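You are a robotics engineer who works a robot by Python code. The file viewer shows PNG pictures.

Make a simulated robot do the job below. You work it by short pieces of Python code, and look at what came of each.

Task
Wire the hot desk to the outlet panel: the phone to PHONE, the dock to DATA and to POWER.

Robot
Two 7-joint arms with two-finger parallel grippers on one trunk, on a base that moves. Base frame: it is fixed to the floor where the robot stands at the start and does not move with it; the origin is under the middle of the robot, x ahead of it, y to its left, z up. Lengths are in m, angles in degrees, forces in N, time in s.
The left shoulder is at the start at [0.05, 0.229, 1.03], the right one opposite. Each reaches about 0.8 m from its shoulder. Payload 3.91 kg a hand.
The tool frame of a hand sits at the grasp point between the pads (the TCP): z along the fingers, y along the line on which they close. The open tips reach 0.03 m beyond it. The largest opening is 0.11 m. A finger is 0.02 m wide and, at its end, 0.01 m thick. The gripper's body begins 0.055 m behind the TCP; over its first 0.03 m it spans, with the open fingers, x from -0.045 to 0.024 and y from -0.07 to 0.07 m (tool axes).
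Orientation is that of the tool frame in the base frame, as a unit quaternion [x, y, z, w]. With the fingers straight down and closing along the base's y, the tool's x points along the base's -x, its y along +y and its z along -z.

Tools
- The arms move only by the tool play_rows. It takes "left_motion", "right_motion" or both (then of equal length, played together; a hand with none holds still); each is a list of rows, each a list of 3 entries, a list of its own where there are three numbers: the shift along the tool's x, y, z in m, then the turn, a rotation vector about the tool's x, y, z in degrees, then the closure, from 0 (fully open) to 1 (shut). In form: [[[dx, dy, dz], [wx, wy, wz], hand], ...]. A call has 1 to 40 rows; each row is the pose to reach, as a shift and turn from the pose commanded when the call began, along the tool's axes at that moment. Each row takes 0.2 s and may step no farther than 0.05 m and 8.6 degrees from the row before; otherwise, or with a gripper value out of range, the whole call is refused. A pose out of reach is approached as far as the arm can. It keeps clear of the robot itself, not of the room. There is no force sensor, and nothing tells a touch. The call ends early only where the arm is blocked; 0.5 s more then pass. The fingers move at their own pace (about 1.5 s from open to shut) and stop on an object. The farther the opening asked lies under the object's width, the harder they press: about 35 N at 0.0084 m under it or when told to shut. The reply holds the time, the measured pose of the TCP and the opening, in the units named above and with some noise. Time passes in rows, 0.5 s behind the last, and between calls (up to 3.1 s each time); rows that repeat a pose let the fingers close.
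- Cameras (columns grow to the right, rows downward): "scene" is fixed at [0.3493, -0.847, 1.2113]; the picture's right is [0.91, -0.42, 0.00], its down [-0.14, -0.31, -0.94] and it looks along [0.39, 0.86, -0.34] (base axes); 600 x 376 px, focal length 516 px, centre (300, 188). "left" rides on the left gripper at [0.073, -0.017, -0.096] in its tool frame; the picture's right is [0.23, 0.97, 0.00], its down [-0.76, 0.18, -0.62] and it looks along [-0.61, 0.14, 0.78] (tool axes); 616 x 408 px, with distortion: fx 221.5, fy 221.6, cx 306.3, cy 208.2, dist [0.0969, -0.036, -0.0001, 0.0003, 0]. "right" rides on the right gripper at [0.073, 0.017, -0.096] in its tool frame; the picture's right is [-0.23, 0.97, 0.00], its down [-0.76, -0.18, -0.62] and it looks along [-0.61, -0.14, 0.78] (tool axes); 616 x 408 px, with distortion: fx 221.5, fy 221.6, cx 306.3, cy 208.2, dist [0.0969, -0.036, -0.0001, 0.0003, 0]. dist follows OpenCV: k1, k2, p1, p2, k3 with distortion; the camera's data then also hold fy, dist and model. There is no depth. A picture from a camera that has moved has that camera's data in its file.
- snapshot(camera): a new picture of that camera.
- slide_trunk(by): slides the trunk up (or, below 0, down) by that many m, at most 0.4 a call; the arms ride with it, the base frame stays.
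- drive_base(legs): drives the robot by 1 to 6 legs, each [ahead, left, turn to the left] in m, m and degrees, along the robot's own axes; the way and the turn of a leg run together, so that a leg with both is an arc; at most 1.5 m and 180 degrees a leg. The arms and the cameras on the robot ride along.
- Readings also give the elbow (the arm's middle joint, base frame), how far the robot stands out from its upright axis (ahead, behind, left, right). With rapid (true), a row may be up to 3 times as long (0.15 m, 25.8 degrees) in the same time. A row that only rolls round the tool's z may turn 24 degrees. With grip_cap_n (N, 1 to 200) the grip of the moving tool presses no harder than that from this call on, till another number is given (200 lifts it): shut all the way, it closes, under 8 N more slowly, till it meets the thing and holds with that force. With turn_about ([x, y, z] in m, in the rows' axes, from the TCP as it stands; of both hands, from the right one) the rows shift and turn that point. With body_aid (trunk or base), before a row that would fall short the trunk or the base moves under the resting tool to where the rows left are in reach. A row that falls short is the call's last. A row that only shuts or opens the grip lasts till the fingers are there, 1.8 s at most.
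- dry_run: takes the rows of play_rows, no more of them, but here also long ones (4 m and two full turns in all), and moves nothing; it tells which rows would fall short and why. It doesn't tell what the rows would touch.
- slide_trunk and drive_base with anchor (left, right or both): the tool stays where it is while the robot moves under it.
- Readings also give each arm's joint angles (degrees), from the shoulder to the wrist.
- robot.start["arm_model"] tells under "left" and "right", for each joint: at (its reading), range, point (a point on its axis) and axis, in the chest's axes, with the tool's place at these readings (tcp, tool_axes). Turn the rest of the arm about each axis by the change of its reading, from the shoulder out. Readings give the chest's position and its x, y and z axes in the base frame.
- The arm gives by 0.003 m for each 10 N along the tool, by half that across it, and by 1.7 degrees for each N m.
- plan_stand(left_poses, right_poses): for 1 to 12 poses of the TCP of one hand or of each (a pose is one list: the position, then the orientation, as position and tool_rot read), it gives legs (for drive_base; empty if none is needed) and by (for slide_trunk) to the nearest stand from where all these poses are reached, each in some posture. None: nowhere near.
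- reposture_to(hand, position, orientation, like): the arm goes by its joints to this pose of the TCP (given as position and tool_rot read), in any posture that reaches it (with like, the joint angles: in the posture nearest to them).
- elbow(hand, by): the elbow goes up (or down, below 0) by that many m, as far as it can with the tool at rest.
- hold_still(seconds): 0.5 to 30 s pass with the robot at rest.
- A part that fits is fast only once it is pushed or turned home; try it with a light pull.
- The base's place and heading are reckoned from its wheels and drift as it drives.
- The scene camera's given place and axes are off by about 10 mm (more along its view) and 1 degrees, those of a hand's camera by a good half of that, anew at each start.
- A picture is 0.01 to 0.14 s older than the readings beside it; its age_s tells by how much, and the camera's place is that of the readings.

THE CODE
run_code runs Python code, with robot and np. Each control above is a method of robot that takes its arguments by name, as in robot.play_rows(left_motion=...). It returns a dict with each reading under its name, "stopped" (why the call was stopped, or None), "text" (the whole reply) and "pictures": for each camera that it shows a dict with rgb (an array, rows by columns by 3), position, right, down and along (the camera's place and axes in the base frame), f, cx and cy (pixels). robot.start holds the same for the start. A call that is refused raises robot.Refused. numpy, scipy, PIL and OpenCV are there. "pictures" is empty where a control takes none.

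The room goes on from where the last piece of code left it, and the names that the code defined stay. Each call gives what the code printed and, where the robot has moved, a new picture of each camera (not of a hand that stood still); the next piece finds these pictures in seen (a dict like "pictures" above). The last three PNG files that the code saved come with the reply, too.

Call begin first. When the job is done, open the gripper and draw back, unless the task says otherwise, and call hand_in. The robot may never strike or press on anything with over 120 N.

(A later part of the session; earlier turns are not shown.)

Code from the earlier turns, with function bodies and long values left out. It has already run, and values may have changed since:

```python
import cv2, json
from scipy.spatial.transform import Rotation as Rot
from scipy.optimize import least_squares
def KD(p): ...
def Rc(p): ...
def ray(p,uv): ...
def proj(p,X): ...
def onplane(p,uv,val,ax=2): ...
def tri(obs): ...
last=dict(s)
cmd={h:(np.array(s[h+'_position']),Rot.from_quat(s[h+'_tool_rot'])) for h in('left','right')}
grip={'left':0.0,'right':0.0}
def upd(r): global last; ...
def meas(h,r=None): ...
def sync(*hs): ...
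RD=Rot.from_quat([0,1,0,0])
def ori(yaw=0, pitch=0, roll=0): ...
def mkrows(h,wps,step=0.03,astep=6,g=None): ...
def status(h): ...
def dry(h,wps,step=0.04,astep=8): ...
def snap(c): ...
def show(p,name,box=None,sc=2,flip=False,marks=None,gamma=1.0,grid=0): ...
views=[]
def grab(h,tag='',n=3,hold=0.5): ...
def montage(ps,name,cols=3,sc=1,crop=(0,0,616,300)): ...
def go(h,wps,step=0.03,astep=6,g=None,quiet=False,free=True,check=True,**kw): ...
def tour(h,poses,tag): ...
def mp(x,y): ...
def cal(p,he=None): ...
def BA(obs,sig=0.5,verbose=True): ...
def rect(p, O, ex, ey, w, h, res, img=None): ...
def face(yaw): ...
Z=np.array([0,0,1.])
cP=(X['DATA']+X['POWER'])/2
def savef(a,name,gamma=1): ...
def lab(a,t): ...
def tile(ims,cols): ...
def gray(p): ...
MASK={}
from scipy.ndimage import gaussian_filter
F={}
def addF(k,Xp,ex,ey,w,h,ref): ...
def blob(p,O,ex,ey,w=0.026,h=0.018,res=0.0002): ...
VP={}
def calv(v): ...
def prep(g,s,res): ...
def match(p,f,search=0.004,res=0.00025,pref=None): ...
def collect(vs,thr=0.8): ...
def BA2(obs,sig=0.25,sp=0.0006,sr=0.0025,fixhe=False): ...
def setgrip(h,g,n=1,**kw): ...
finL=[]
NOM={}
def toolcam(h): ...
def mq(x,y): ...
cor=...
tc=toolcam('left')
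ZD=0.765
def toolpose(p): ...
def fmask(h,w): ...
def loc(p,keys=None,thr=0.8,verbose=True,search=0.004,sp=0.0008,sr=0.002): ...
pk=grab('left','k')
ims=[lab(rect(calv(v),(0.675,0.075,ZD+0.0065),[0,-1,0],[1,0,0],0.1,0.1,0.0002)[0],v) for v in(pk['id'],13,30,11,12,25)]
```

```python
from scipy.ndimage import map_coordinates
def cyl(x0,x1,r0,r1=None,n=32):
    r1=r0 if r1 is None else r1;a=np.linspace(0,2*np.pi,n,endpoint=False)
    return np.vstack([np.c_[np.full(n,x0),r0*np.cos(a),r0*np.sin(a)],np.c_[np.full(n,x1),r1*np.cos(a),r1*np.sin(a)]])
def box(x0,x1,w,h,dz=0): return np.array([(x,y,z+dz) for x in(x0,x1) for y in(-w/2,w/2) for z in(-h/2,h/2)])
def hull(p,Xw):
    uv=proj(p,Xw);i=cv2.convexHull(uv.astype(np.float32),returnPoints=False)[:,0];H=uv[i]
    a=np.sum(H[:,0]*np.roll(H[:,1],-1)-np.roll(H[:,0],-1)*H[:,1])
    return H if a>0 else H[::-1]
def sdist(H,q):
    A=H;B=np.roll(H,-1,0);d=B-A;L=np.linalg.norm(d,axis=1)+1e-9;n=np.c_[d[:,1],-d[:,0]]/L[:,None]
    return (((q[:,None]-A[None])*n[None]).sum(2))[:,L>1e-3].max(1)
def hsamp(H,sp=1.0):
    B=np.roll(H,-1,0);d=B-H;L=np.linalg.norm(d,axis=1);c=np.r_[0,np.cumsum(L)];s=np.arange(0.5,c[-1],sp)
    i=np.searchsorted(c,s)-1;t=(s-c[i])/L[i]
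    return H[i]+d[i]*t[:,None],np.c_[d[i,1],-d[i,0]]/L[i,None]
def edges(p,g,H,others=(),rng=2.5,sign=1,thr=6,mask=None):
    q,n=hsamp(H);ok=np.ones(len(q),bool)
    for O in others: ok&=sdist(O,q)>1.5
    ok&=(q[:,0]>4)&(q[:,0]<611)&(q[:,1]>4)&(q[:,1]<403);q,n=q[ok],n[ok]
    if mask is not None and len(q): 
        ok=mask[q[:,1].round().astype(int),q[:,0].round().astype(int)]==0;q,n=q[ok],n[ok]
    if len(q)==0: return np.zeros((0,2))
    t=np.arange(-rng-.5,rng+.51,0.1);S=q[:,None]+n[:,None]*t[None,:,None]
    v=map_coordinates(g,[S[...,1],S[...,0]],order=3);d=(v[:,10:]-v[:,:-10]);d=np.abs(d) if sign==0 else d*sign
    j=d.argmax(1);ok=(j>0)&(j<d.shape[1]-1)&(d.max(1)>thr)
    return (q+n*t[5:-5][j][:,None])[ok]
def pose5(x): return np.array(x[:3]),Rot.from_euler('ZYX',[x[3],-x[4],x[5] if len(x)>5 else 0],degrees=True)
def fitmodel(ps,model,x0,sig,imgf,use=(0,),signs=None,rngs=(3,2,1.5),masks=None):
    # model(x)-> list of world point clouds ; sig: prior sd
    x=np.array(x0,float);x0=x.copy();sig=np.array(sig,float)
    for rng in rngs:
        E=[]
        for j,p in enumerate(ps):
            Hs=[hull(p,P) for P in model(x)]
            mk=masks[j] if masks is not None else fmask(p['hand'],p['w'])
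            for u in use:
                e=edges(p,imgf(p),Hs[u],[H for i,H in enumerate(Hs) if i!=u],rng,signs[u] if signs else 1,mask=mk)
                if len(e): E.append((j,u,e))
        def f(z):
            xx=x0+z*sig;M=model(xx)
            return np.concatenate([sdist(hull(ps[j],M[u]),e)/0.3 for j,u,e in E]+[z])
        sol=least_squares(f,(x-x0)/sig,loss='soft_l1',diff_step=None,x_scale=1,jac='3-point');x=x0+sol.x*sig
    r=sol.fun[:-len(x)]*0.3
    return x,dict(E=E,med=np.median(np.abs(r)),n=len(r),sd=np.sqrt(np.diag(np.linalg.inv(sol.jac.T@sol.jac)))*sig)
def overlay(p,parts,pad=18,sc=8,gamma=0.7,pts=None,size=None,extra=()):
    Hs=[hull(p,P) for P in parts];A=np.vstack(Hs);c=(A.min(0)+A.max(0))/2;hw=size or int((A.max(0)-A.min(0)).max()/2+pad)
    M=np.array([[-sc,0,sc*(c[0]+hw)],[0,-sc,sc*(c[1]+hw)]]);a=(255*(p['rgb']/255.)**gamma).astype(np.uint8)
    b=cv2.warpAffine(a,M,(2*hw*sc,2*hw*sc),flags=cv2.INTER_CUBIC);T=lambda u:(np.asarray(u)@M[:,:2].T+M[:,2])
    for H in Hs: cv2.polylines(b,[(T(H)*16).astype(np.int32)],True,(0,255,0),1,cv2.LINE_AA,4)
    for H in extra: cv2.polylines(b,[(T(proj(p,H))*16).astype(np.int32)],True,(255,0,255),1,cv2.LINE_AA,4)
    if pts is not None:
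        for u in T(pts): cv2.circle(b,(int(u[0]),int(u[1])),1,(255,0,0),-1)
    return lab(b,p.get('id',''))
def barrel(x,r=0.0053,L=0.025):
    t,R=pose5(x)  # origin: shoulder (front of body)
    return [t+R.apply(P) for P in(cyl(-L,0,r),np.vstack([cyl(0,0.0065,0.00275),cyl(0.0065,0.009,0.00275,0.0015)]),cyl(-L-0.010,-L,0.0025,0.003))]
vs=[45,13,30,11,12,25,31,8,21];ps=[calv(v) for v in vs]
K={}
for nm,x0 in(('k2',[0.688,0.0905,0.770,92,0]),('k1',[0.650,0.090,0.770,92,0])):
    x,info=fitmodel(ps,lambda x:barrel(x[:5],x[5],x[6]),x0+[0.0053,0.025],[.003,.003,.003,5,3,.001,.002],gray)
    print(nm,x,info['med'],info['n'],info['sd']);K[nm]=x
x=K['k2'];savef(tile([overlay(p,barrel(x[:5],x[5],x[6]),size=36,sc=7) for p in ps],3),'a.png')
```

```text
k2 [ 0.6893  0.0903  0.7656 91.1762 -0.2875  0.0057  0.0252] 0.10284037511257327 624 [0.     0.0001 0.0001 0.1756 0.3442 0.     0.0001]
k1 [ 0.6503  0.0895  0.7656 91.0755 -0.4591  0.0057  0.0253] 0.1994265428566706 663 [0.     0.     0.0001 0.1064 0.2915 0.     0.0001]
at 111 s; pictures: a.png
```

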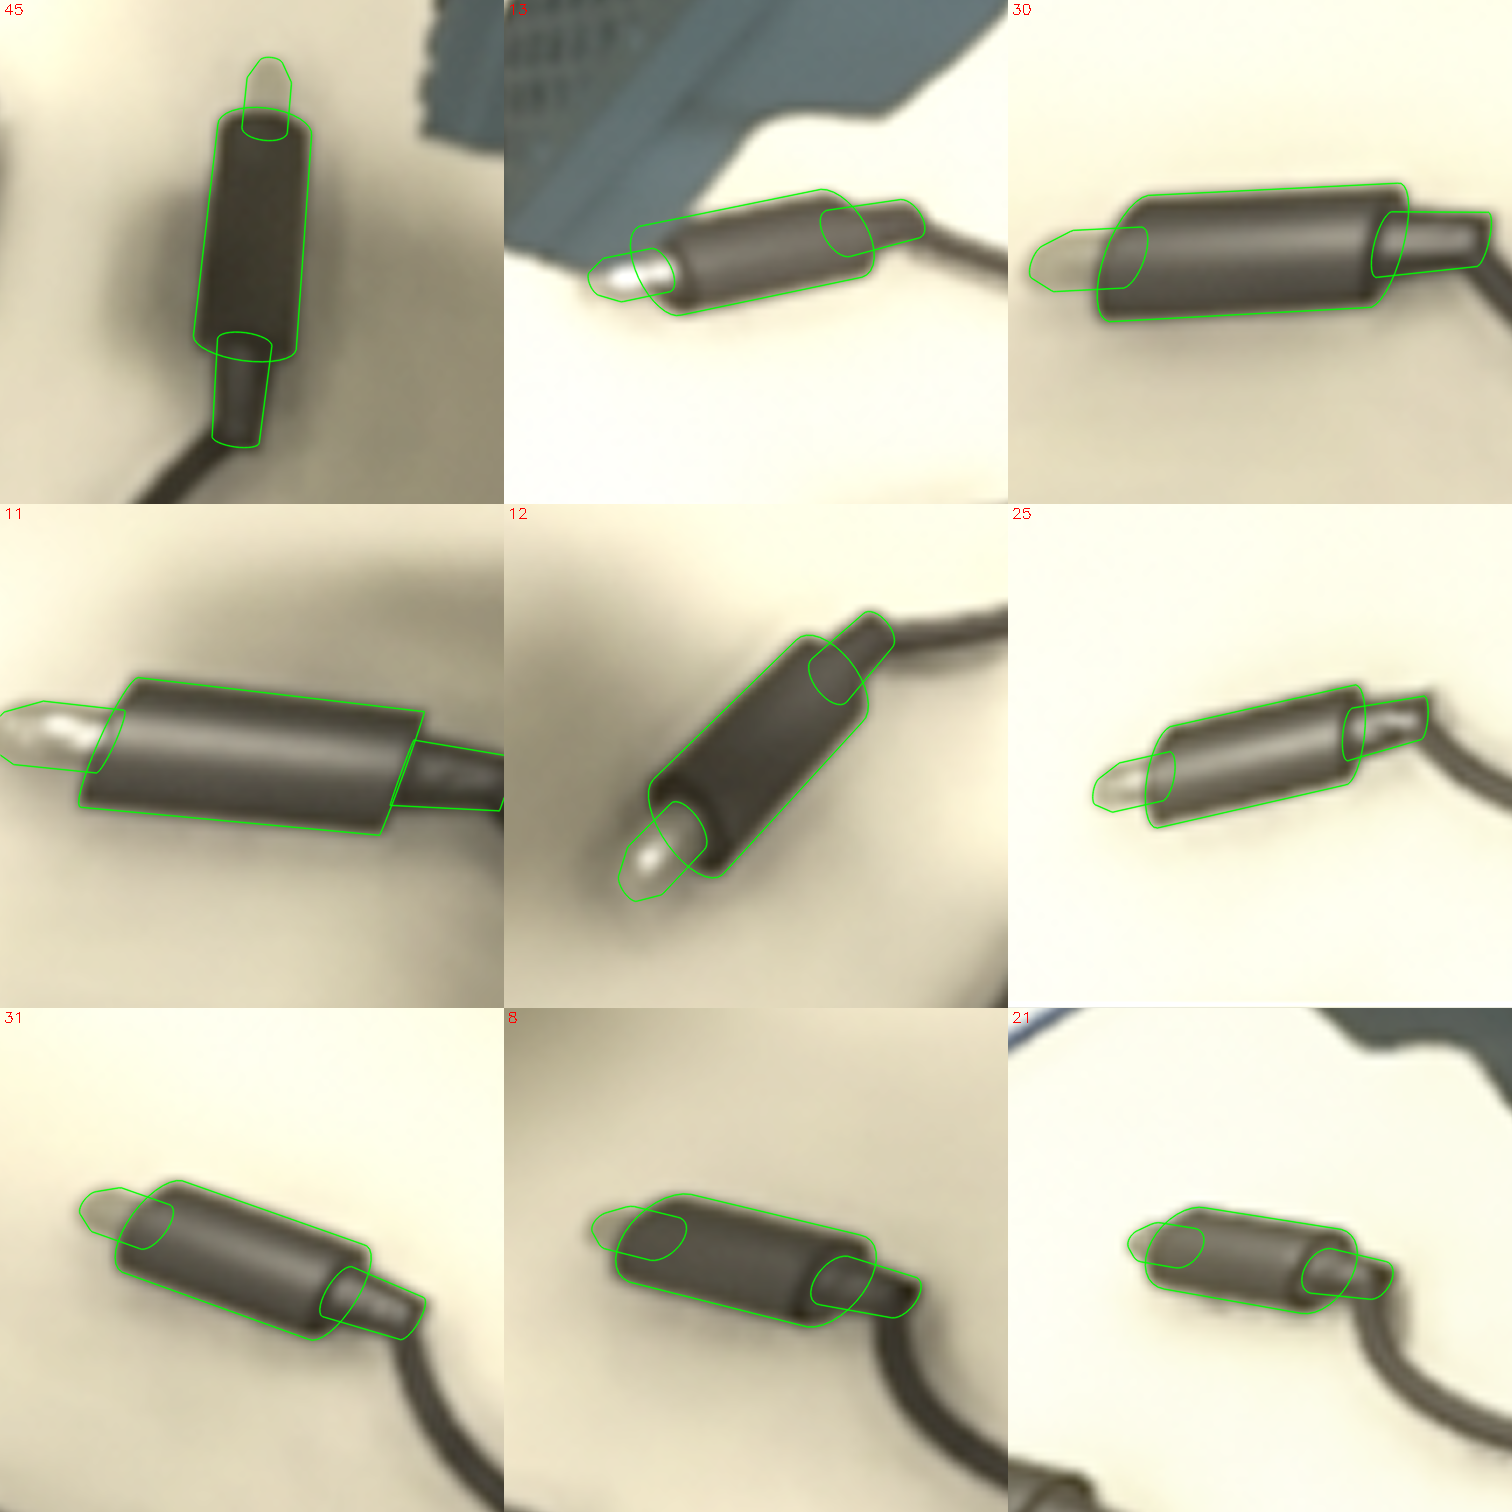

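```python
ZD=0.760
YC={'left':0.0008,'right':0.0}
def rel(h,cur,wps,step=0.01,astep=4,g=None,rep=0,quiet=False,**kw):
    # move so that the tool, now believed at cur, goes through wps (same frame)
    cmd[h]=cur;rows,end=mkrows(h,wps,step,astep,g);rows+=[rows[-1]]*rep
    assert len(rows)<=40,len(rows)
    if kw.pop('check',True):
        t=robot.dry_run(**{h+'_motion':rows})['text']
        if 'every row is in reach' not in t: sync(h);raise RuntimeError(t)
    m0=meas(h);r=upd(robot.play_rows(**{h+'_motion':rows},**kw));m1=meas(h)
    if g is not None: grip[h]=g
    r['bad']=bool(r['stopped']) or 'short' in r['text'] or 'blocked' in r['text']
    if r['bad']: print('STOPPED',r['stopped'],r['text'])
    r['asked']=end[0]-cur[0];r['got']=m1[0]-m0[0]
    if not quiet: print(h,'asked',(r['asked']*1e3).round(1),'got',(r['got']*1e3).round(1),'rot',(m1[1]*m0[1].inv()).as_rotvec(degrees=True).round(2),'w',r[h+'_grip_width'])
    sync(h);return r
def gw(w): return 1-w/0.11
def grasp_pose(h,x,back=0.015,tip=0.001,pitch=0):
    t,R=pose5(x);Rg=ori(x[3],pitch);c=t-R.apply([back,0,0]);c[2]=ZD+tip+0.01*abs(np.sin(np.radians(pitch)))
    return c-Rg.apply([0,YC[h],0.03]),Rg
BM=lambda x:barrel(x[:5],0.0057,0.0252)
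setgrip('left',gw(0.027))
gp,gR=grasp_pose('left',K['k2'])
go('left',[(gp+[0,0,0.018],gR)])
p=grab('left','k2');q=loc(p)
x,info=fitmodel([q],BM,K['k2'][:5],[.003,.003,.0002,4,.2],gray);print(x,info['med'],info['n'])
tp,tR=toolpose(q);print('tool',tp,'goal',grasp_pose('left',x)[0],(tR*gR.inv()).as_rotvec(degrees=True))
savef(overlay(q,BM(x),size=60,sc=7),'a.png')
```

```text
left width 0.0274 None
left t 112.4 pos [0.6902 0.0757 0.8096] err mm [-0.2  0.4  0.6] rot err [-0.2  0.5  0.6] w 0.0274 J [106.5, 50.3, -115.4, 121.0, -86.9, 73.9, -10.1]
view 46 n 3 shift [-0.32  0.17  0.02] rot [0.   0.01 0.03] rms 0.021 ['DATA', 'DATAt0', 'DATAt1']
[ 0.6888  0.091   0.7633 91.3505 -0.1627] 0.2947430471624397 83
tool [0.6906 0.0762 0.809 ] goal [0.69  0.076 0.791] [-0.1727  0.3083  0.4497]
at 113 s; pictures: scene, left, a.png
```

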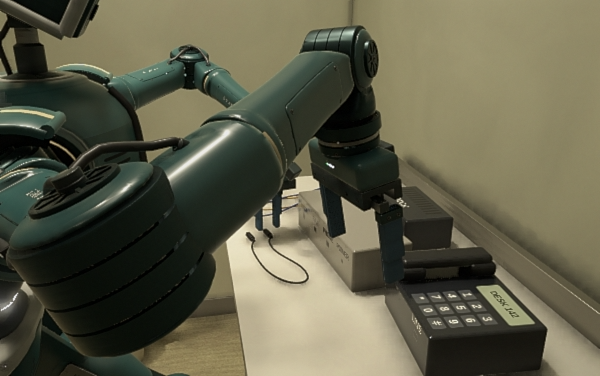

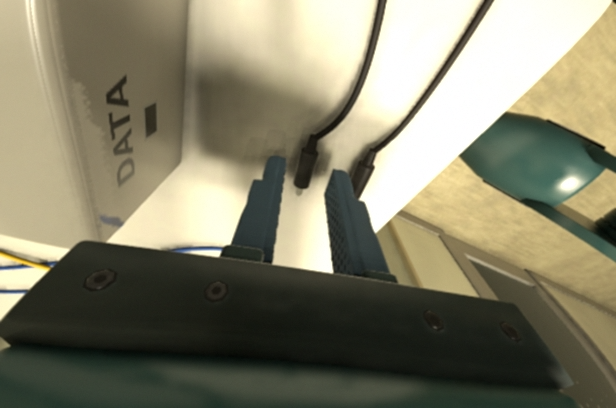

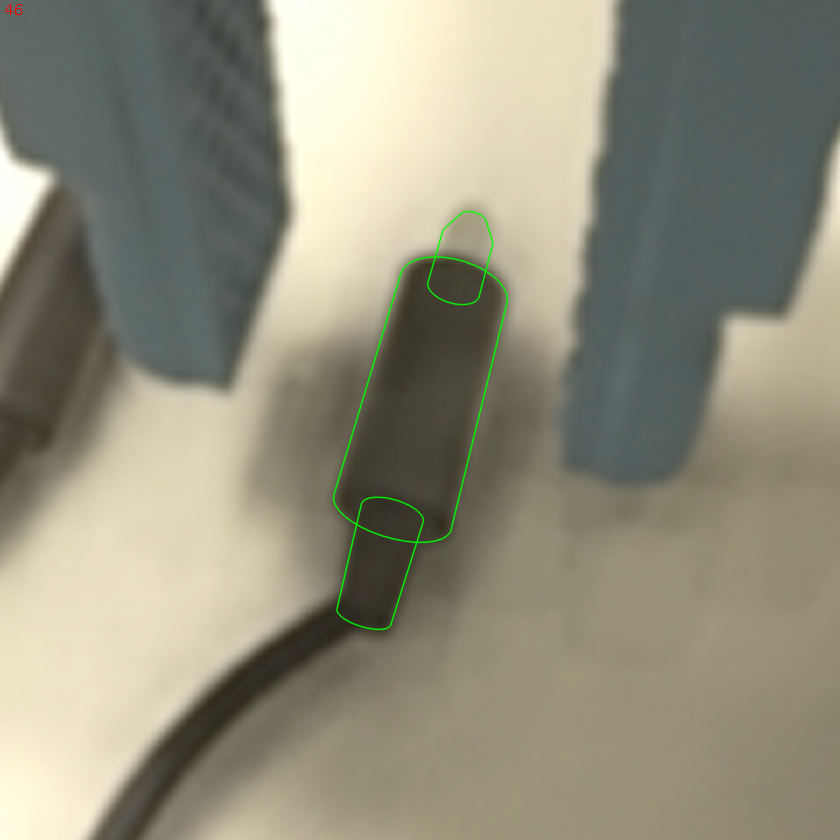

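```python
def fitmodel(ps,model,x0,sig,imgf,use=(0,),signs=None,rngs=(3,2,1.5),masks=None,thr=6):
    x=np.array(x0,float);x0=x.copy();sig=np.array(sig,float)
    rob=lambda r:np.sign(r)*np.sqrt(2*(np.sqrt(1+r*r)-1))
    for rng in rngs:
        E=[]
        for j,p in enumerate(ps):
            Hs=[hull(p,P) for P in model(x)]
            mk=masks[j] if masks is not None else fmask(p['hand'],p['w'])
            for u in use:
                e=edges(p,imgf(p),Hs[u],[H for i,H in enumerate(Hs) if i!=u],rng,signs[u] if signs else 1,thr=thr,mask=mk)
                if len(e): E.append((j,u,e))
        def f(z):
            M=model(x0+z*sig)
            return np.concatenate([0.5*rob(sdist(hull(ps[j],M[u]),e)/0.3) for j,u,e in E]+[z])
        def J(z):
            return np.array([(f(z+d)-f(z-d))/0.002 for d in np.eye(len(z))*0.001]).T
        sol=least_squares(f,(x-x0)/sig,jac=J,max_nfev=30);x=x0+sol.x*sig
    r=sol.fun[:-len(x)]*0.6
    return x,dict(E=E,med=round(float(np.median(np.abs(r))),3),n=len(r),sd=np.sqrt(np.diag(np.linalg.inv(sol.jac.T@sol.jac)))*sig)
BM=lambda x:barrel(x[:5],0.0055,0.025)
x,info=fitmodel([q],BM,K['k2'][:5],[.003,.003,.0002,4,.2],gray);print(x,info['med'],info['n'])
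gp,gR=grasp_pose('left',x)
rel('left',(tp,tR),[(gp,gR)],step=0.006,rep=1)
p=grab('left','k2');q=loc(p);print(toolpose(q)[0],gp)
x,info=fitmodel([q],BM,K['k2'][:5],[.003,.003,.0002,4,.2],gray);print(x,info['med'],info['n'])
setgrip('left',1.0);upd(robot.hold_still(seconds=0.5));status('left')
p=grab('left','k2g');q=loc(p)
savef(overlay(q,BM(x),size=60,sc=7),'a.png')
```

```text
[ 0.6891  0.0897  0.7656 91.4542 -0.2675] 0.192 82
left asked [ -0.3  -1.5 -18. ] got [  0.5  -2.1 -19.2] rot [ 0.25 -0.4  -0.41] w 0.0274
view 47 n 2 shift [0.15 0.1  0.57] rot [ 0.04 -0.    0.01] rms 0.057 ['DATA', 'DATAt1']
[0.6904 0.0748 0.7915] [0.6903 0.0748 0.791 ]
[ 0.6888  0.09    0.7655 91.3548 -0.2461] 0.332 87
left width 0.0104 None
left t 116.0 pos [0.6905 0.0737 0.7903] err mm [ 0.   0.1 -0.2] rot err [-0.1 -0.1 -0. ] w 0.0104 J [104.3, 49.7, -116.4, 120.9, -90.1, 72.0, -9.3]
view 48 n 2 shift [0.35 0.24 0.03] rot [ 0.07 -0.02 -0.01] rms 0.156 ['DATA', 'DATAt1']
at 117 s; pictures: scene, left, a.png
```

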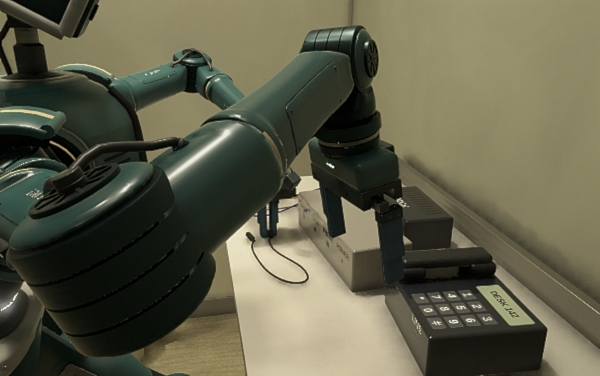

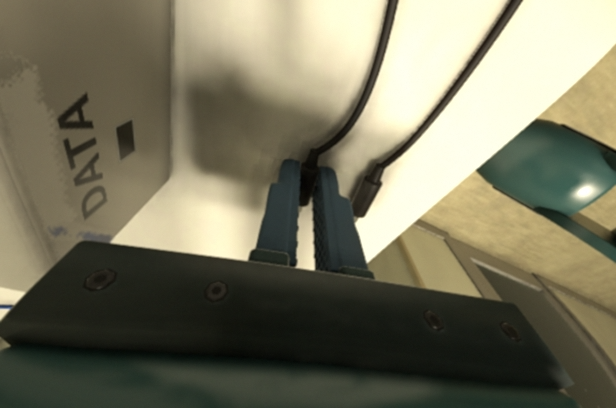

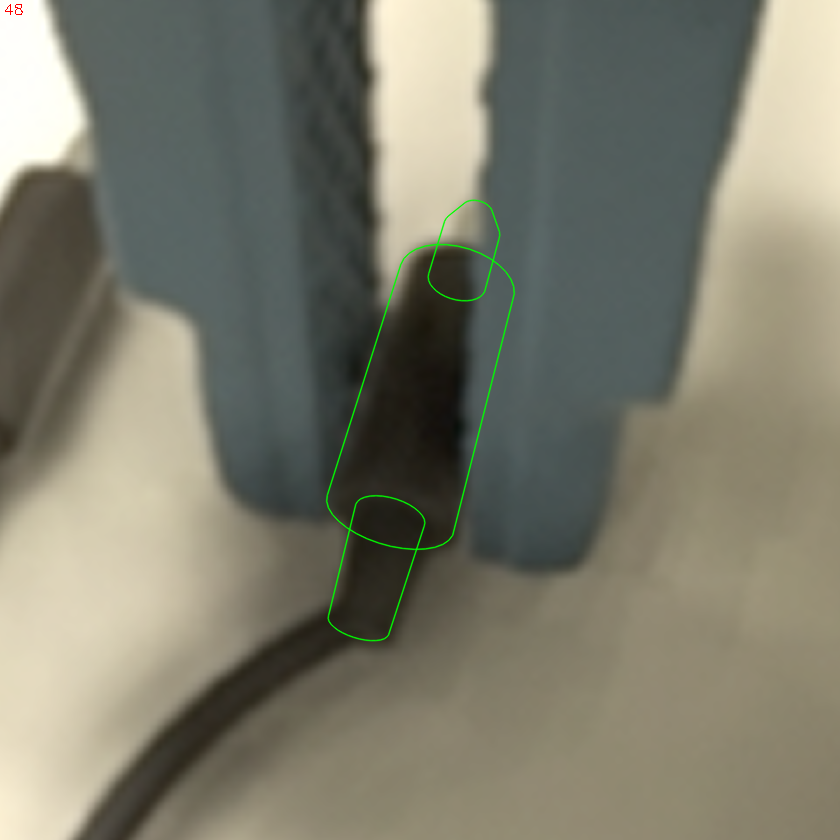

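```python
def intool(q,x):
    tp,tR=toolpose(q);t,R=pose5(x);return tR.inv().apply(t-tp),tR.inv()*R
RT0=RD.inv()   # plug frame in tool for vertical grasp
def hand6(h,t,R):
    e=(RT0.inv()*R).as_euler('ZYX',degrees=True);return np.r_[t,e[0],-e[1],e[2]]
def tpose(z): return np.array(z[:3]),RT0*pose5(z)[1]
def inhand_model(parts):
    def m(z):
        t,R=tpose(z);return [t+R.apply(P) for P in parts]
    return m
def tview(p): return {**p,**toolcam(p['hand'])}
BP=barrel([0,0,0,0,0],0.0055,0.025)
for v in(47,48): print(hand6('left',*intool(calv(v),x)))
z0=hand6('left',*intool(calv(48),x))
go('left',[((0.685,0.07,0.83),ori(88,0))],step=0.015)
dP=F['DATA']['X']-F['POWER']['X'];yawP=np.degrees(np.arctan2(-dP[0],dP[1]));nP,eP=face(yawP);print(yawP)
def goal(S,yaw,z,gap,dy=0,dz=0,pitch=0):
    # tool pose that puts the plug's shoulder 'gap' before socket S
    n,e=face(yaw);Rp=pose5([0,0,0,yaw,pitch,0])[1];t,R=tpose(z)
    Rt=Rp*R.inv();return S-n*gap-e*dy+Z*dz-Rt.apply(t),Rt
z0[3]=0;z0[5]=0
gp,gR=goal(F['POWER']['X'],yawP,z0,0.034)
print(gp)
go('left',[((0.68,-0.03,0.85),ori(45,0)),(gp+[0,0,0.02],gR),(gp,gR)],step=0.015)
p=grab('left','ins');q=loc(p)
savef(overlay(tview(p),inhand_model(BP)(z0),size=60,sc=7),'a.png')
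```

```text
[-0.0152  0.0014  0.0259  0.0243 -0.2194  0.2594]
[-0.015   0.0016  0.0254  0.042  -0.252   0.2788]
left t 117.5 pos [0.6838 0.0693 0.8302] err mm [-1.2 -0.7  0.2] rot err [0.  0.  0.2] w 0.0104 J [108.8, 50.1, -114.0, 122.6, -84.9, 75.8, -12.1]
-6.792314690868773
[ 0.6895 -0.1497  0.8247]
left t 121.7 pos [ 0.6872 -0.1489  0.8258] err mm [-2.3  0.8  1.1] rot err [0.2 0.  0. ] w 0.0104 J [98.7, 9.6, -103.3, 92.9, -82.2, 78.0, -94.9]
view 49 n 2 shift [-0.25 -0.05 -0.49] rot [-0.02  0.03 -0.01] rms 0.029 ['DATA', 'FAX']
at 122 s; pictures: scene, left, a.png
```

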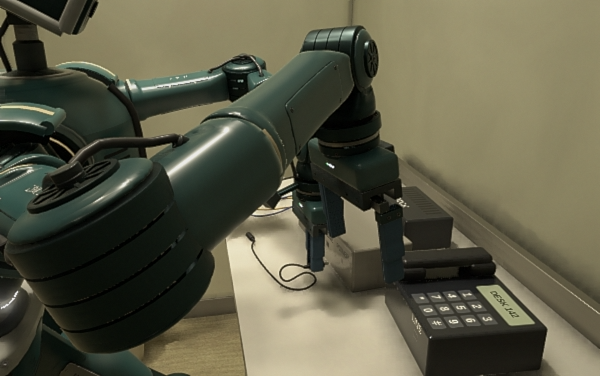

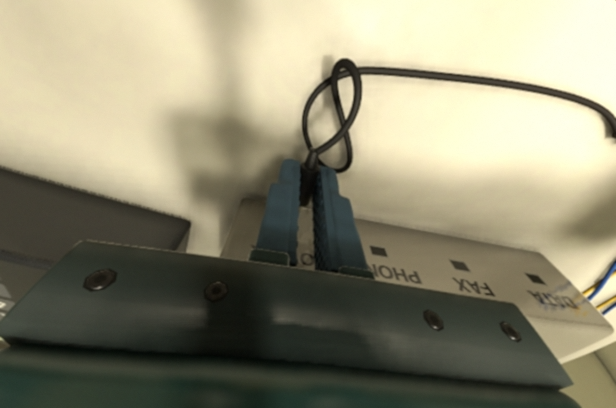

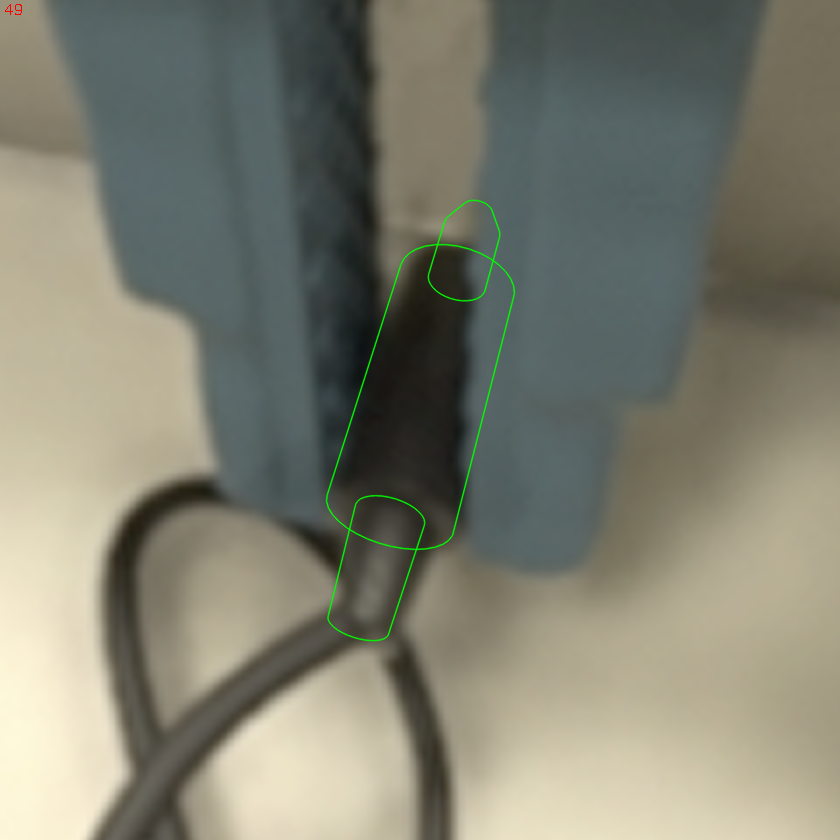

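```python
def repo(h,pos,R,like=None):
    kw={} if like is None else dict(like=[float(a) for a in like])
    r=upd(robot.reposture_to(hand=h,position=[float(a) for a in pos],orientation=[float(a) for a in R.as_quat()],**kw))
    if r['stopped']: print(r['text'])
    cmd[h]=(np.array(pos),R);status(h);sync(h);return r
J=list(last['right_joint angles']);J[6]=130
repo('right',(0.64,-0.40,0.99),ori(85,10),J)
print(dry('right',[((0.69,-0.31,0.90),ori(85,20))]))
```

```text
right t 127.8 pos [ 0.6402 -0.4006  0.9898] err mm [ 0.2 -0.6 -0.2] rot err [ 0.1 -0.3  0.2] w 0.1102 J [113.3, 63.1, -92.6, 104.4, -67.0, 98.4, 129.1]
every row is in reach
at 128 s; pictures: scene, right
```

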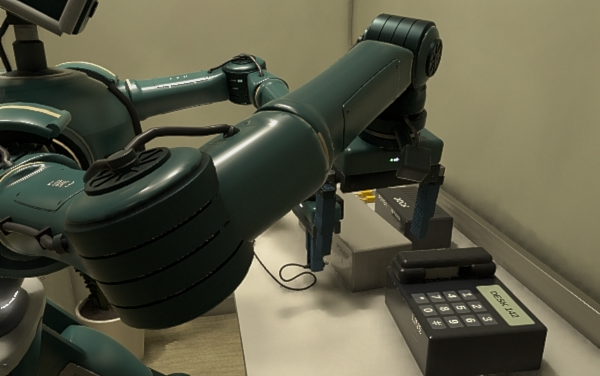

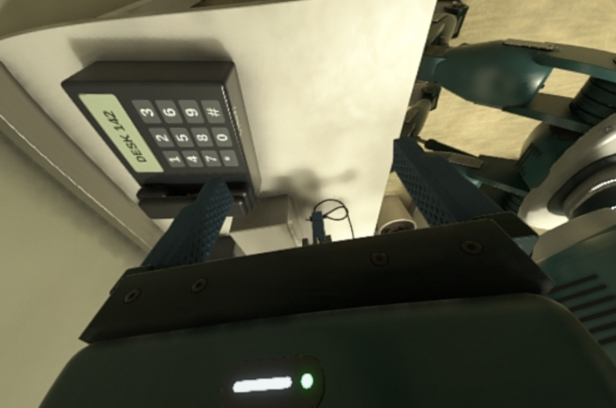

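```python
setgrip('right',gw(0.07))
go('right',[((0.675,-0.295,0.875),ori(78,28))])
p=grab('left','ins');q=loc(p,search=0.002)
rel('left',toolpose(q),[goal(F['POWER']['X'],yawP,z0,0.015)],step=0.006,rep=1)
p=grab('left','ins');q=loc(p,search=0.002)
pr=grab('right','side',hold=0);qr=loc(pr,search=0.003)
def plugworld(q,z):
    tp,tR=toolpose(q);t,R=tpose(z);return tp+tR.apply(t),tR*R
def err(q,z,S,yaw):
    t,R=plugworld(q,z);n,e=face(yaw);d=t-S;a=(pose5([0,0,0,yaw,0,0])[1].inv()*R).as_euler('ZYX',degrees=True)
    print('gap %.1f left %.1f up %.1f mm | yaw %.1f pitch %.1f roll %.1f'%(-d@n*1e3,-d@e*1e3,d[2]*1e3,a[0],-a[1],a[2]))
    return np.array([-d@n,-d@e,d[2]])
err(q,z0,F['POWER']['X'],yawP)
def ring(S,yaw,r=0.0033):
    n,e=face(yaw);a=np.linspace(0,2*np.pi,24);return S+np.cos(a)[:,None]*e*r+np.sin(a)[:,None]*Z*r
t,R=plugworld(q,z0);W=[t+R.apply(P) for P in BP]
savef(np.hstack([overlay(q,W,size=42,sc=9,extra=[ring(F['POWER']['X'],yawP)]),overlay(qr,W,size=42,sc=9,extra=[ring(F['POWER']['X'],yawP)])]),'a.png')
```

```text
right width 0.0698 None
right t 130.5 pos [ 0.6751 -0.2937  0.8751] err mm [0.1 1.3 0.1] rot err [-0.4  0.4 -0.3] w 0.0698 J [95.4, 58.2, -94.9, 110.2, -69.9, 67.1, 140.1]
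view 50 n 2 shift [-0.24 -0.06 -0.54] rot [-0.03  0.03 -0.01] rms 0.031 ['DATA', 'FAX']
left asked [18.8 -2.4  0.2] got [19.9 -3.7 -0.1] rot [0. 0. 0.] w 0.0104
no features
view 52 n 2 shift [-0.68 -0.04 -0.04] rot [ 0.    0.05 -0.05] rms 0.187 ['key00', 'key01']
gap 14.6 left -0.1 up 2.1 mm | yaw 0.0 pitch 0.1 roll 0.2
at 133 s; pictures: scene, right, left, a.png
```

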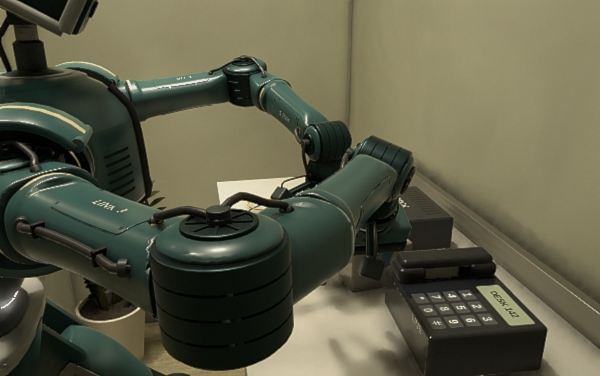

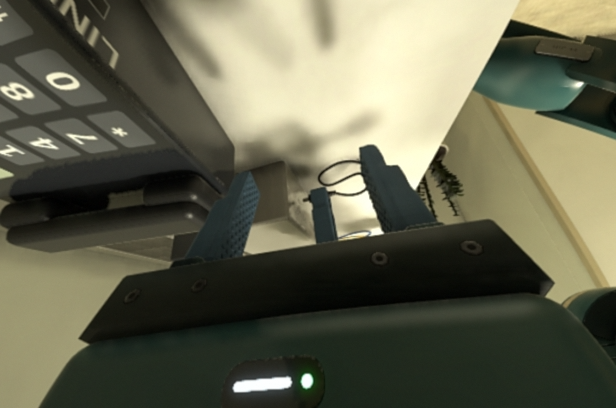

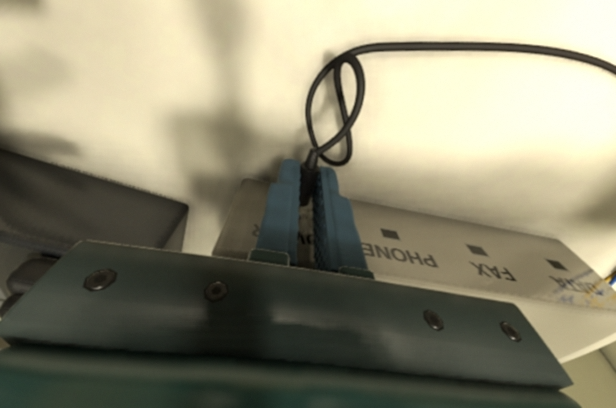

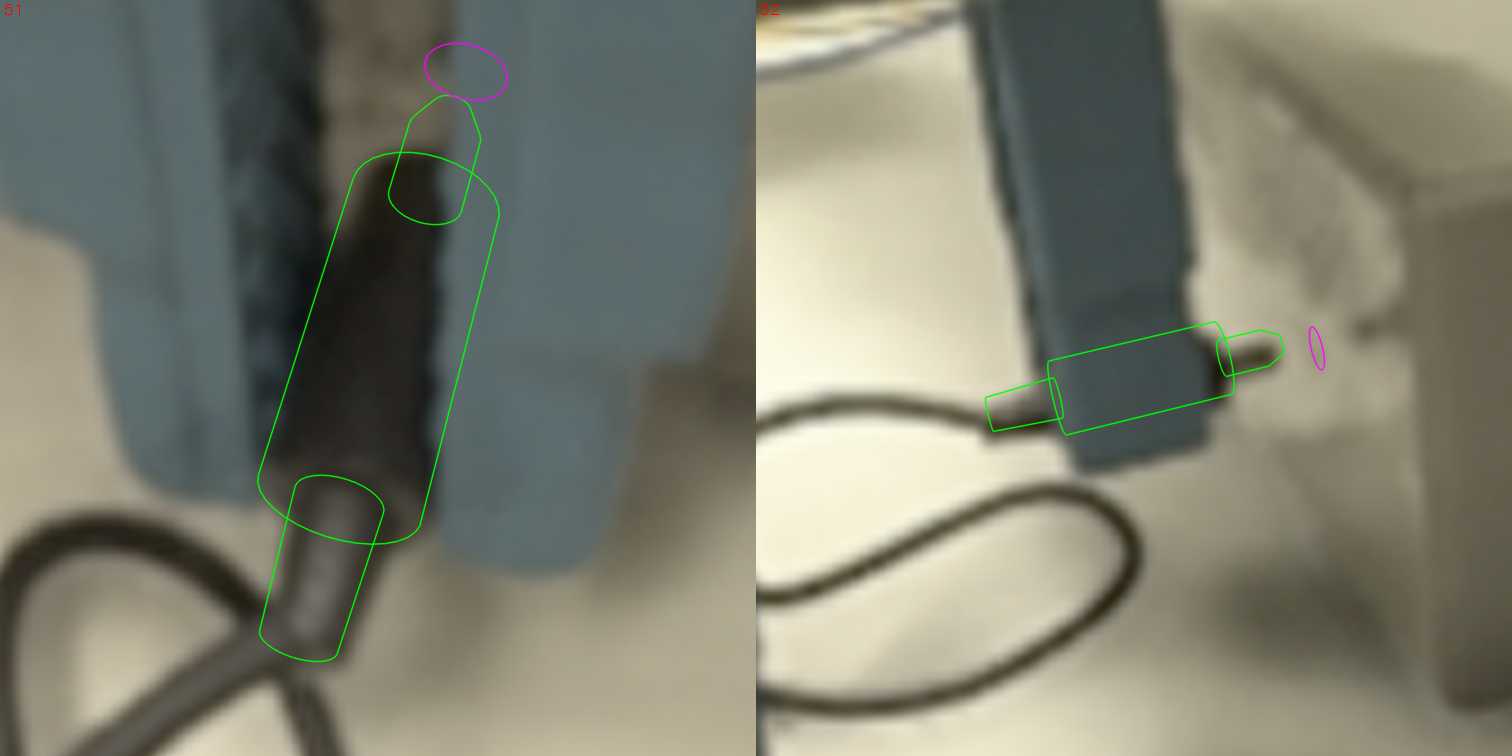

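```python
def match(p,f,search=0.004,res=0.00025,pref=None):
    pr=pref or calv(f['ref']);n=np.cross(f['ex'],f['ey'])
    Xr=f.get('Xref')
    if Xr is None:
        o,dd=ray(pr,f['uv']);Xr=o+dd*((f['X']-o)@n)/(dd@n)
    v_=f['X']-p['position'];dist=np.linalg.norm(v_);cs=-(v_@n)/dist
    if cs<0.3 or v_@p['along']<0.3*dist: return None
    W,H=f['w']+2*search,f['h']+2*search
    g,u,v=rect(p,f['X'],f['ex'],f['ey'],W,H,res,gray(p));k=int(round(search/res))
    ok=(u>=1)&(u<=614)&(v>=1)&(v<=406);mk=p.get('mask',MASK[p['hand']])
    ok&=mk[np.clip(v,0,407).astype(int),np.clip(u,0,615).astype(int)]==0
    if ok[k:-k,k:-k].mean()<0.8: return None
    t,_,_=rect(pr,Xr,f.get('exr',f['ex']),f.get('eyr',f['ey']),W,H,res,gray(pr))
    okf=ok.astype(np.float32);bg=gaussian_filter(g*okf,0.003/res)/(gaussian_filter(okf,0.003/res)+1e-6);g=np.where(ok,g,bg).astype(np.float32)
    t=prep(t,0.0006,res)[k:-k,k:-k];g=prep(g,0.0006,res)
    c=cv2.matchTemplate(g,t,cv2.TM_CCOEFF_NORMED);iy,ix=np.unravel_index(c.argmax(),c.shape)
    if min(ix,iy)<1 or ix>c.shape[1]-2 or iy>c.shape[0]-2: return None
    if ok[iy:iy+t.shape[0],ix:ix+t.shape[1]].mean()<0.93: return None
    sx=ix+0.5*(c[iy,ix-1]-c[iy,ix+1])/(c[iy,ix-1]-2*c[iy,ix]+c[iy,ix+1])-k
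    sy=iy+0.5*(c[iy-1,ix]-c[iy+1,ix])/(c[iy-1,ix]-2*c[iy,ix]+c[iy+1,ix])-k
    Xm=f['X']+f['ex']*sx*res-f['ey']*sy*res
    return proj(p,Xm)[0],c.max(),np.array([sx,-sy])*res
for v in(49,50,51):
    q=loc(views[v],search=0.005,sp=0.0012,sr=0.003);err(q,z0,F['POWER']['X'],yawP);print(views[v]['tp'],views[v]['J'])
t,R=plugworld(q,z0);W=[t+R.apply(P) for P in BP]
savef(np.hstack([overlay(q,W,size=42,sc=9,gamma=0.6,extra=[ring(F['POWER']['X'],yawP)]),overlay(qr,W,size=42,sc=9,extra=[ring(F['POWER']['X'],yawP)])]),'a.png')
savef(rect(q,cP,eP,Z,0.32,0.09,0.0002)[0],'b.png',0.7)
```

```text
view 49 n 2 shift [-0.27 -0.02 -0.52] rot [-0.01  0.03 -0.02] rms 0.023 ['DATA', 'FAX']
gap 34.2 left 0.1 up -0.2 mm | yaw 0.1 pitch 0.1 roll 0.1
[ 0.6872 -0.1488  0.8261] [98.7, 9.7, -103.3, 93.0, -82.2, 78.0, -94.9]
view 50 n 2 shift [-0.26 -0.03 -0.58] rot [-0.02  0.04 -0.02] rms 0.026 ['DATA', 'FAX']
gap 34.0 left 0.2 up -0.2 mm | yaw 0.1 pitch 0.1 roll 0.1
[ 0.6874 -0.1487  0.826 ] [98.7, 9.7, -103.3, 92.9, -82.2, 78.0, -94.9]
view 51 n 5 shift [ 0.27  0.54 -2.12] rot [-0.13  0.04  0.03] rms 0.059 ['DATA', 'FAX', 'FAXt0', 'FAXt1', 'PHONE']
gap 14.5 left 0.3 up -0.1 mm | yaw 0.1 pitch 0.1 roll 0.0
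[ 0.7076 -0.1519  0.8258] [98.1, 9.2, -103.1, 88.6, -81.9, 78.6, -98.7]
at 133 s; pictures: a.png, b.png
```

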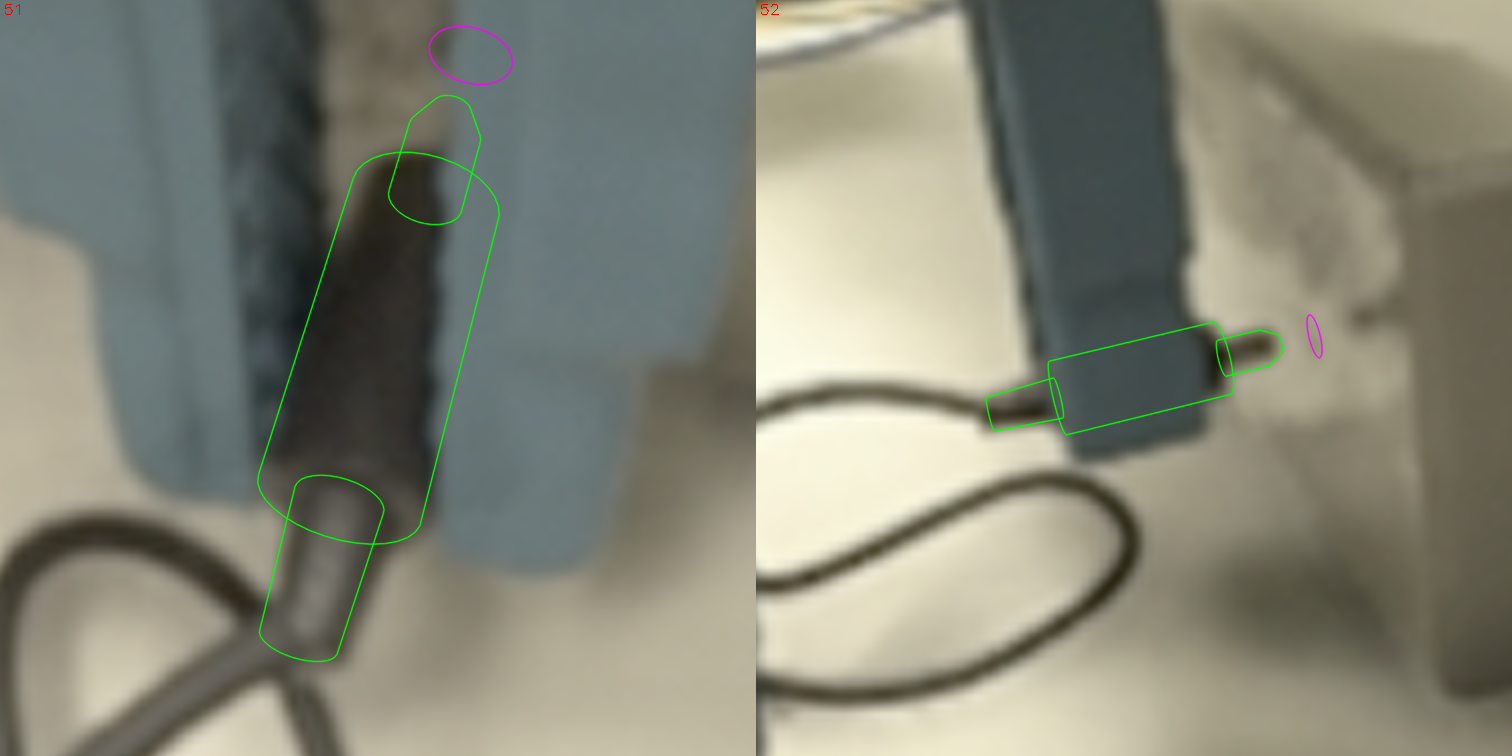

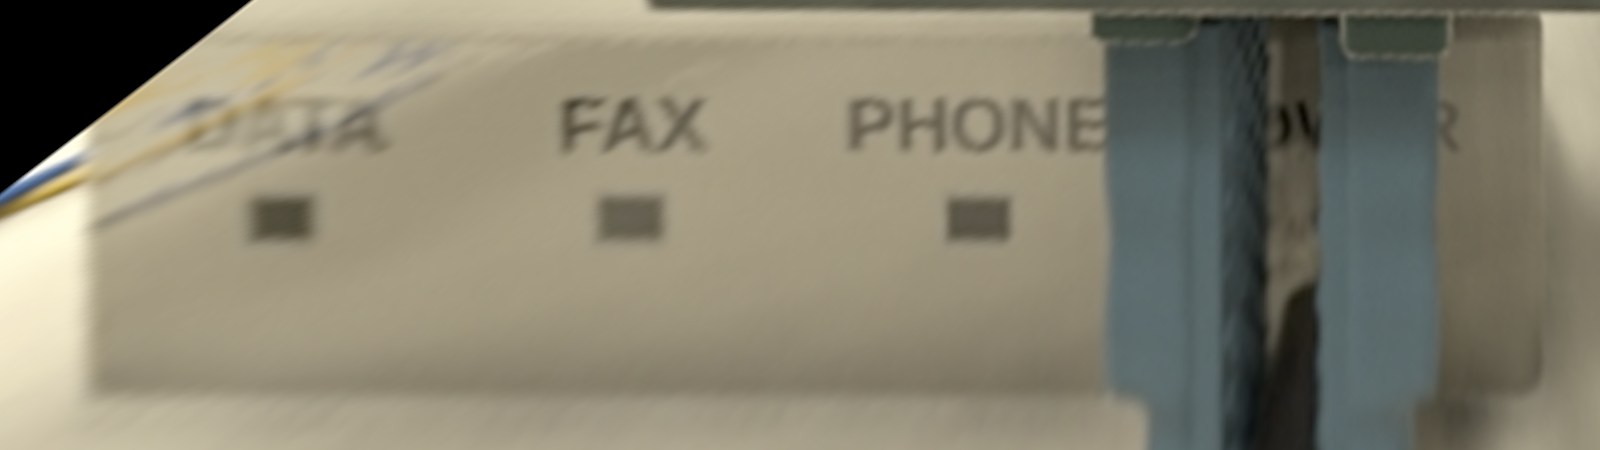

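```python
def nomtool(p):
    tm,Rm=NOM[p['hand']];R=Rot.from_matrix(Rc(p))*Rm.inv();return p['position']-R.apply(tm),R
for v in(46,47,48,49,50,51): print(v,((nomtool(views[v])[0]-views[v]['tp'])*1e3).round(2))
for i in range(3):
    r=upd(robot.hold_still(seconds=1));p=snap('left');p['hand']='left';print(r['time_s'],r['left_position'],nomtool(p)[0],r['chest position'],r['left_joint angles'])
p=grab('left','ins',n=5);q=loc(p,search=0.005,sp=0.0012,sr=0.003);err(q,z0,F['POWER']['X'],yawP)
savef(np.hstack([overlay(tview(views[v]),inhand_model(BP)(z0),size=42,sc=9,gamma=0.5) for v in(48,p['id'])]),'a.png')
```

```text
46 [ 0.95  0.35 -0.68]
47 [-0.26  0.93  0.48]
48 [-0.26  0.93  0.58]
49 [ 2.46 -0.7  -0.99]
50 [ 2.47 -0.69 -0.88]
51 [ 1.14 -0.2   0.98]
133.5 [0.7076, -0.1519, 0.8259] [ 0.7088 -0.1521  0.8268] [0.2789, -0.0502, 1.0327] [98.1, 9.2, -103.1, 88.6, -81.9, 78.6, -98.7]
134.5 [0.7076, -0.1519, 0.8258] [ 0.7088 -0.1521  0.8268] [0.2789, -0.0502, 1.0327] [98.1, 9.2, -103.1, 88.6, -81.9, 78.6, -98.7]
135.5 [0.7076, -0.1519, 0.8259] [ 0.7088 -0.1521  0.8268] [0.2789, -0.0502, 1.0327] [98.1, 9.2, -103.1, 88.6, -81.9, 78.6, -98.7]
view 53 n 5 shift [ 0.3   0.56 -2.11] rot [-0.13  0.04  0.03] rms 0.058 ['DATA', 'FAX', 'FAXt0', 'FAXt1', 'PHONE']
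gap 14.4 left 0.3 up -0.1 mm | yaw 0.1 pitch 0.1 roll 0.0
at 136 s; pictures: scene, a.png
```

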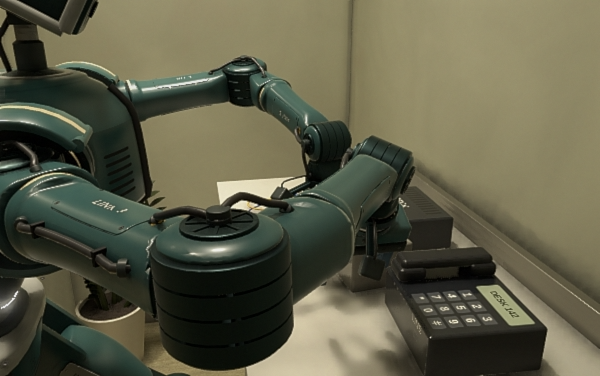

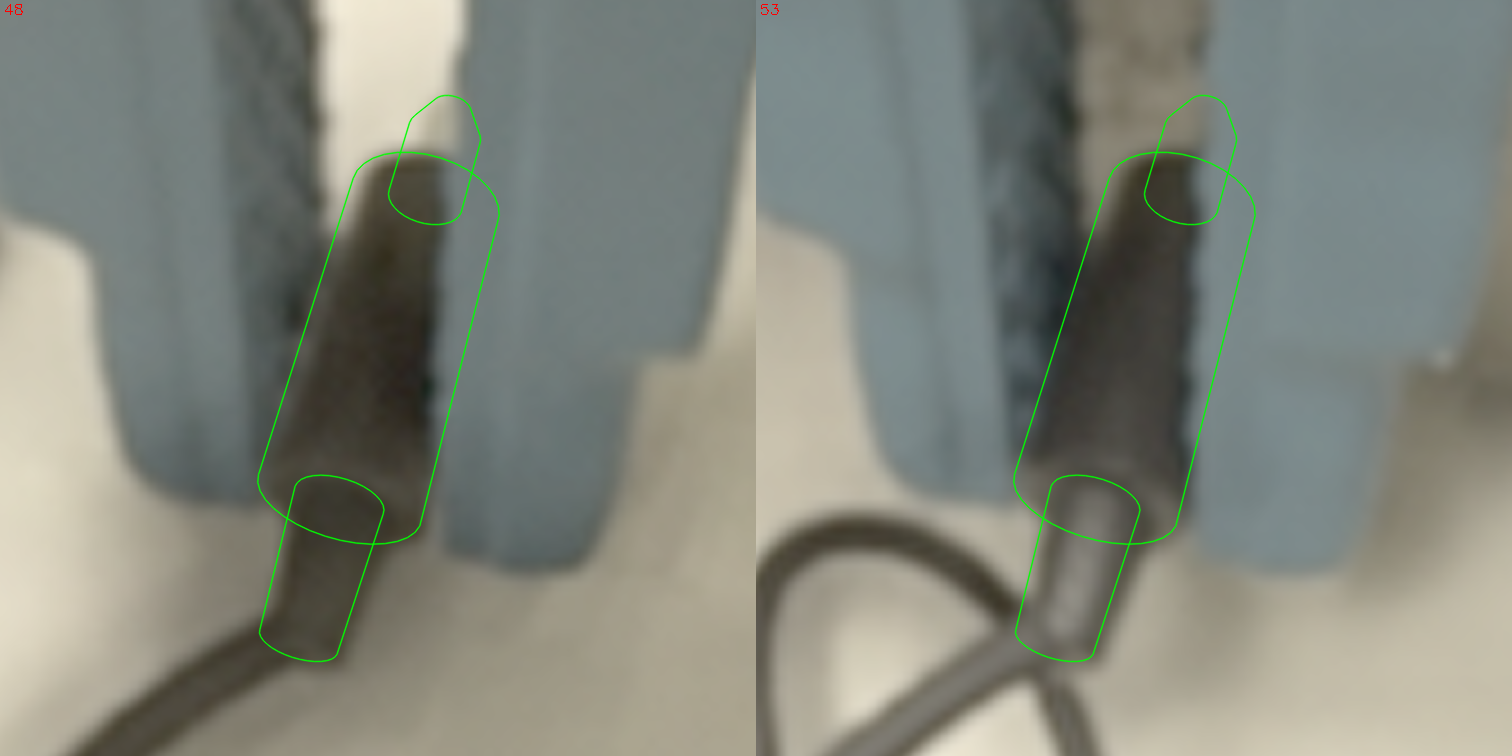

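```python
for h in('left','right'):
    a=[];b=[];ar=[];br=[]
    for v in VP:
        if views[v]['hand']!=h or v>38: continue
        t,R=toolpose(calv(v));a.append(t-views[v]['tp']);b.append(t-nomtool(views[v])[0])
        ar.append((R*views[v]['tR'].inv()).as_rotvec(degrees=True));br.append((R*nomtool(views[v])[1].inv()).as_rotvec(degrees=True))
    print(h,'vs reading',(np.mean(a,0)*1e3).round(2),(np.std(a,0)*1e3).round(2),np.std(ar,0).round(2),'vs cam',(np.std(b,0)*1e3).round(2),np.std(br,0).round(2))
def nearmask(h,w):
    # only the finger that stands before the plug, and the gripper's body
    tc=toolcam(h);m=np.zeros((408,616),np.uint8);sg=-1 if h=='left' else 1
    pts=[(x,YC[h]+sg*y,z) for x in(-0.0105,0.0105) for y,z in((w/2-0.001,0.031),(w/2+0.012,0.031),(w/2+0.018,0.008),(w/2-0.001,-0.05),(w/2+0.024,-0.04))]
    cv2.fillConvexPoly(m,cv2.convexHull(proj(tc,np.array(pts)).round().astype(np.int32)),1)
    return m
for v in(48,53):
    tv=tview(views[v]);tv['w']=0.0104
    z,info=fitmodel([tv],inhand_model(BP),z0,[.001,.001,.0003,0.5,1.5,.01],gray,use=(0,2),masks=[nearmask('left',0.0104)],rngs=(2,1.5),thr=8)
    print(v,z,info['med'],info['n'],info['sd'])
    if v==48: z48=z;i48=info
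savef(np.hstack([overlay(tview(views[v]),inhand_model(BP)(zz),size=42,sc=9,gamma=0.5,pts=np.vstack([e for _,_,e in ii['E']])) for v,zz,ii in((48,z48,i48),(53,z,info))]),'a.png')
```

```text
left vs reading [-0.03 -0.15 -0.05] [0.76 0.7  0.52] [0.06 0.08 0.09] vs cam [0.42 0.48 0.44] [0.05 0.05 0.06]
right vs reading [-0.07 -0.01 -0.  ] [0.57 0.59 0.69] [0.06 0.1  0.08] vs cam [0.37 0.41 0.33] [0.05 0.06 0.06]
48 [-0.0146  0.0009  0.0254 -0.1891  0.3802 -0.    ] 0.286 47 [0.0003 0.0001 0.0003 0.3133 1.2583 0.01  ]
53 [-0.0146  0.001   0.0254  0.0777 -0.044  -0.    ] 0.274 38 [0.0003 0.0002 0.0003 0.3201 1.2607 0.01  ]
at 136 s; pictures: a.png
```

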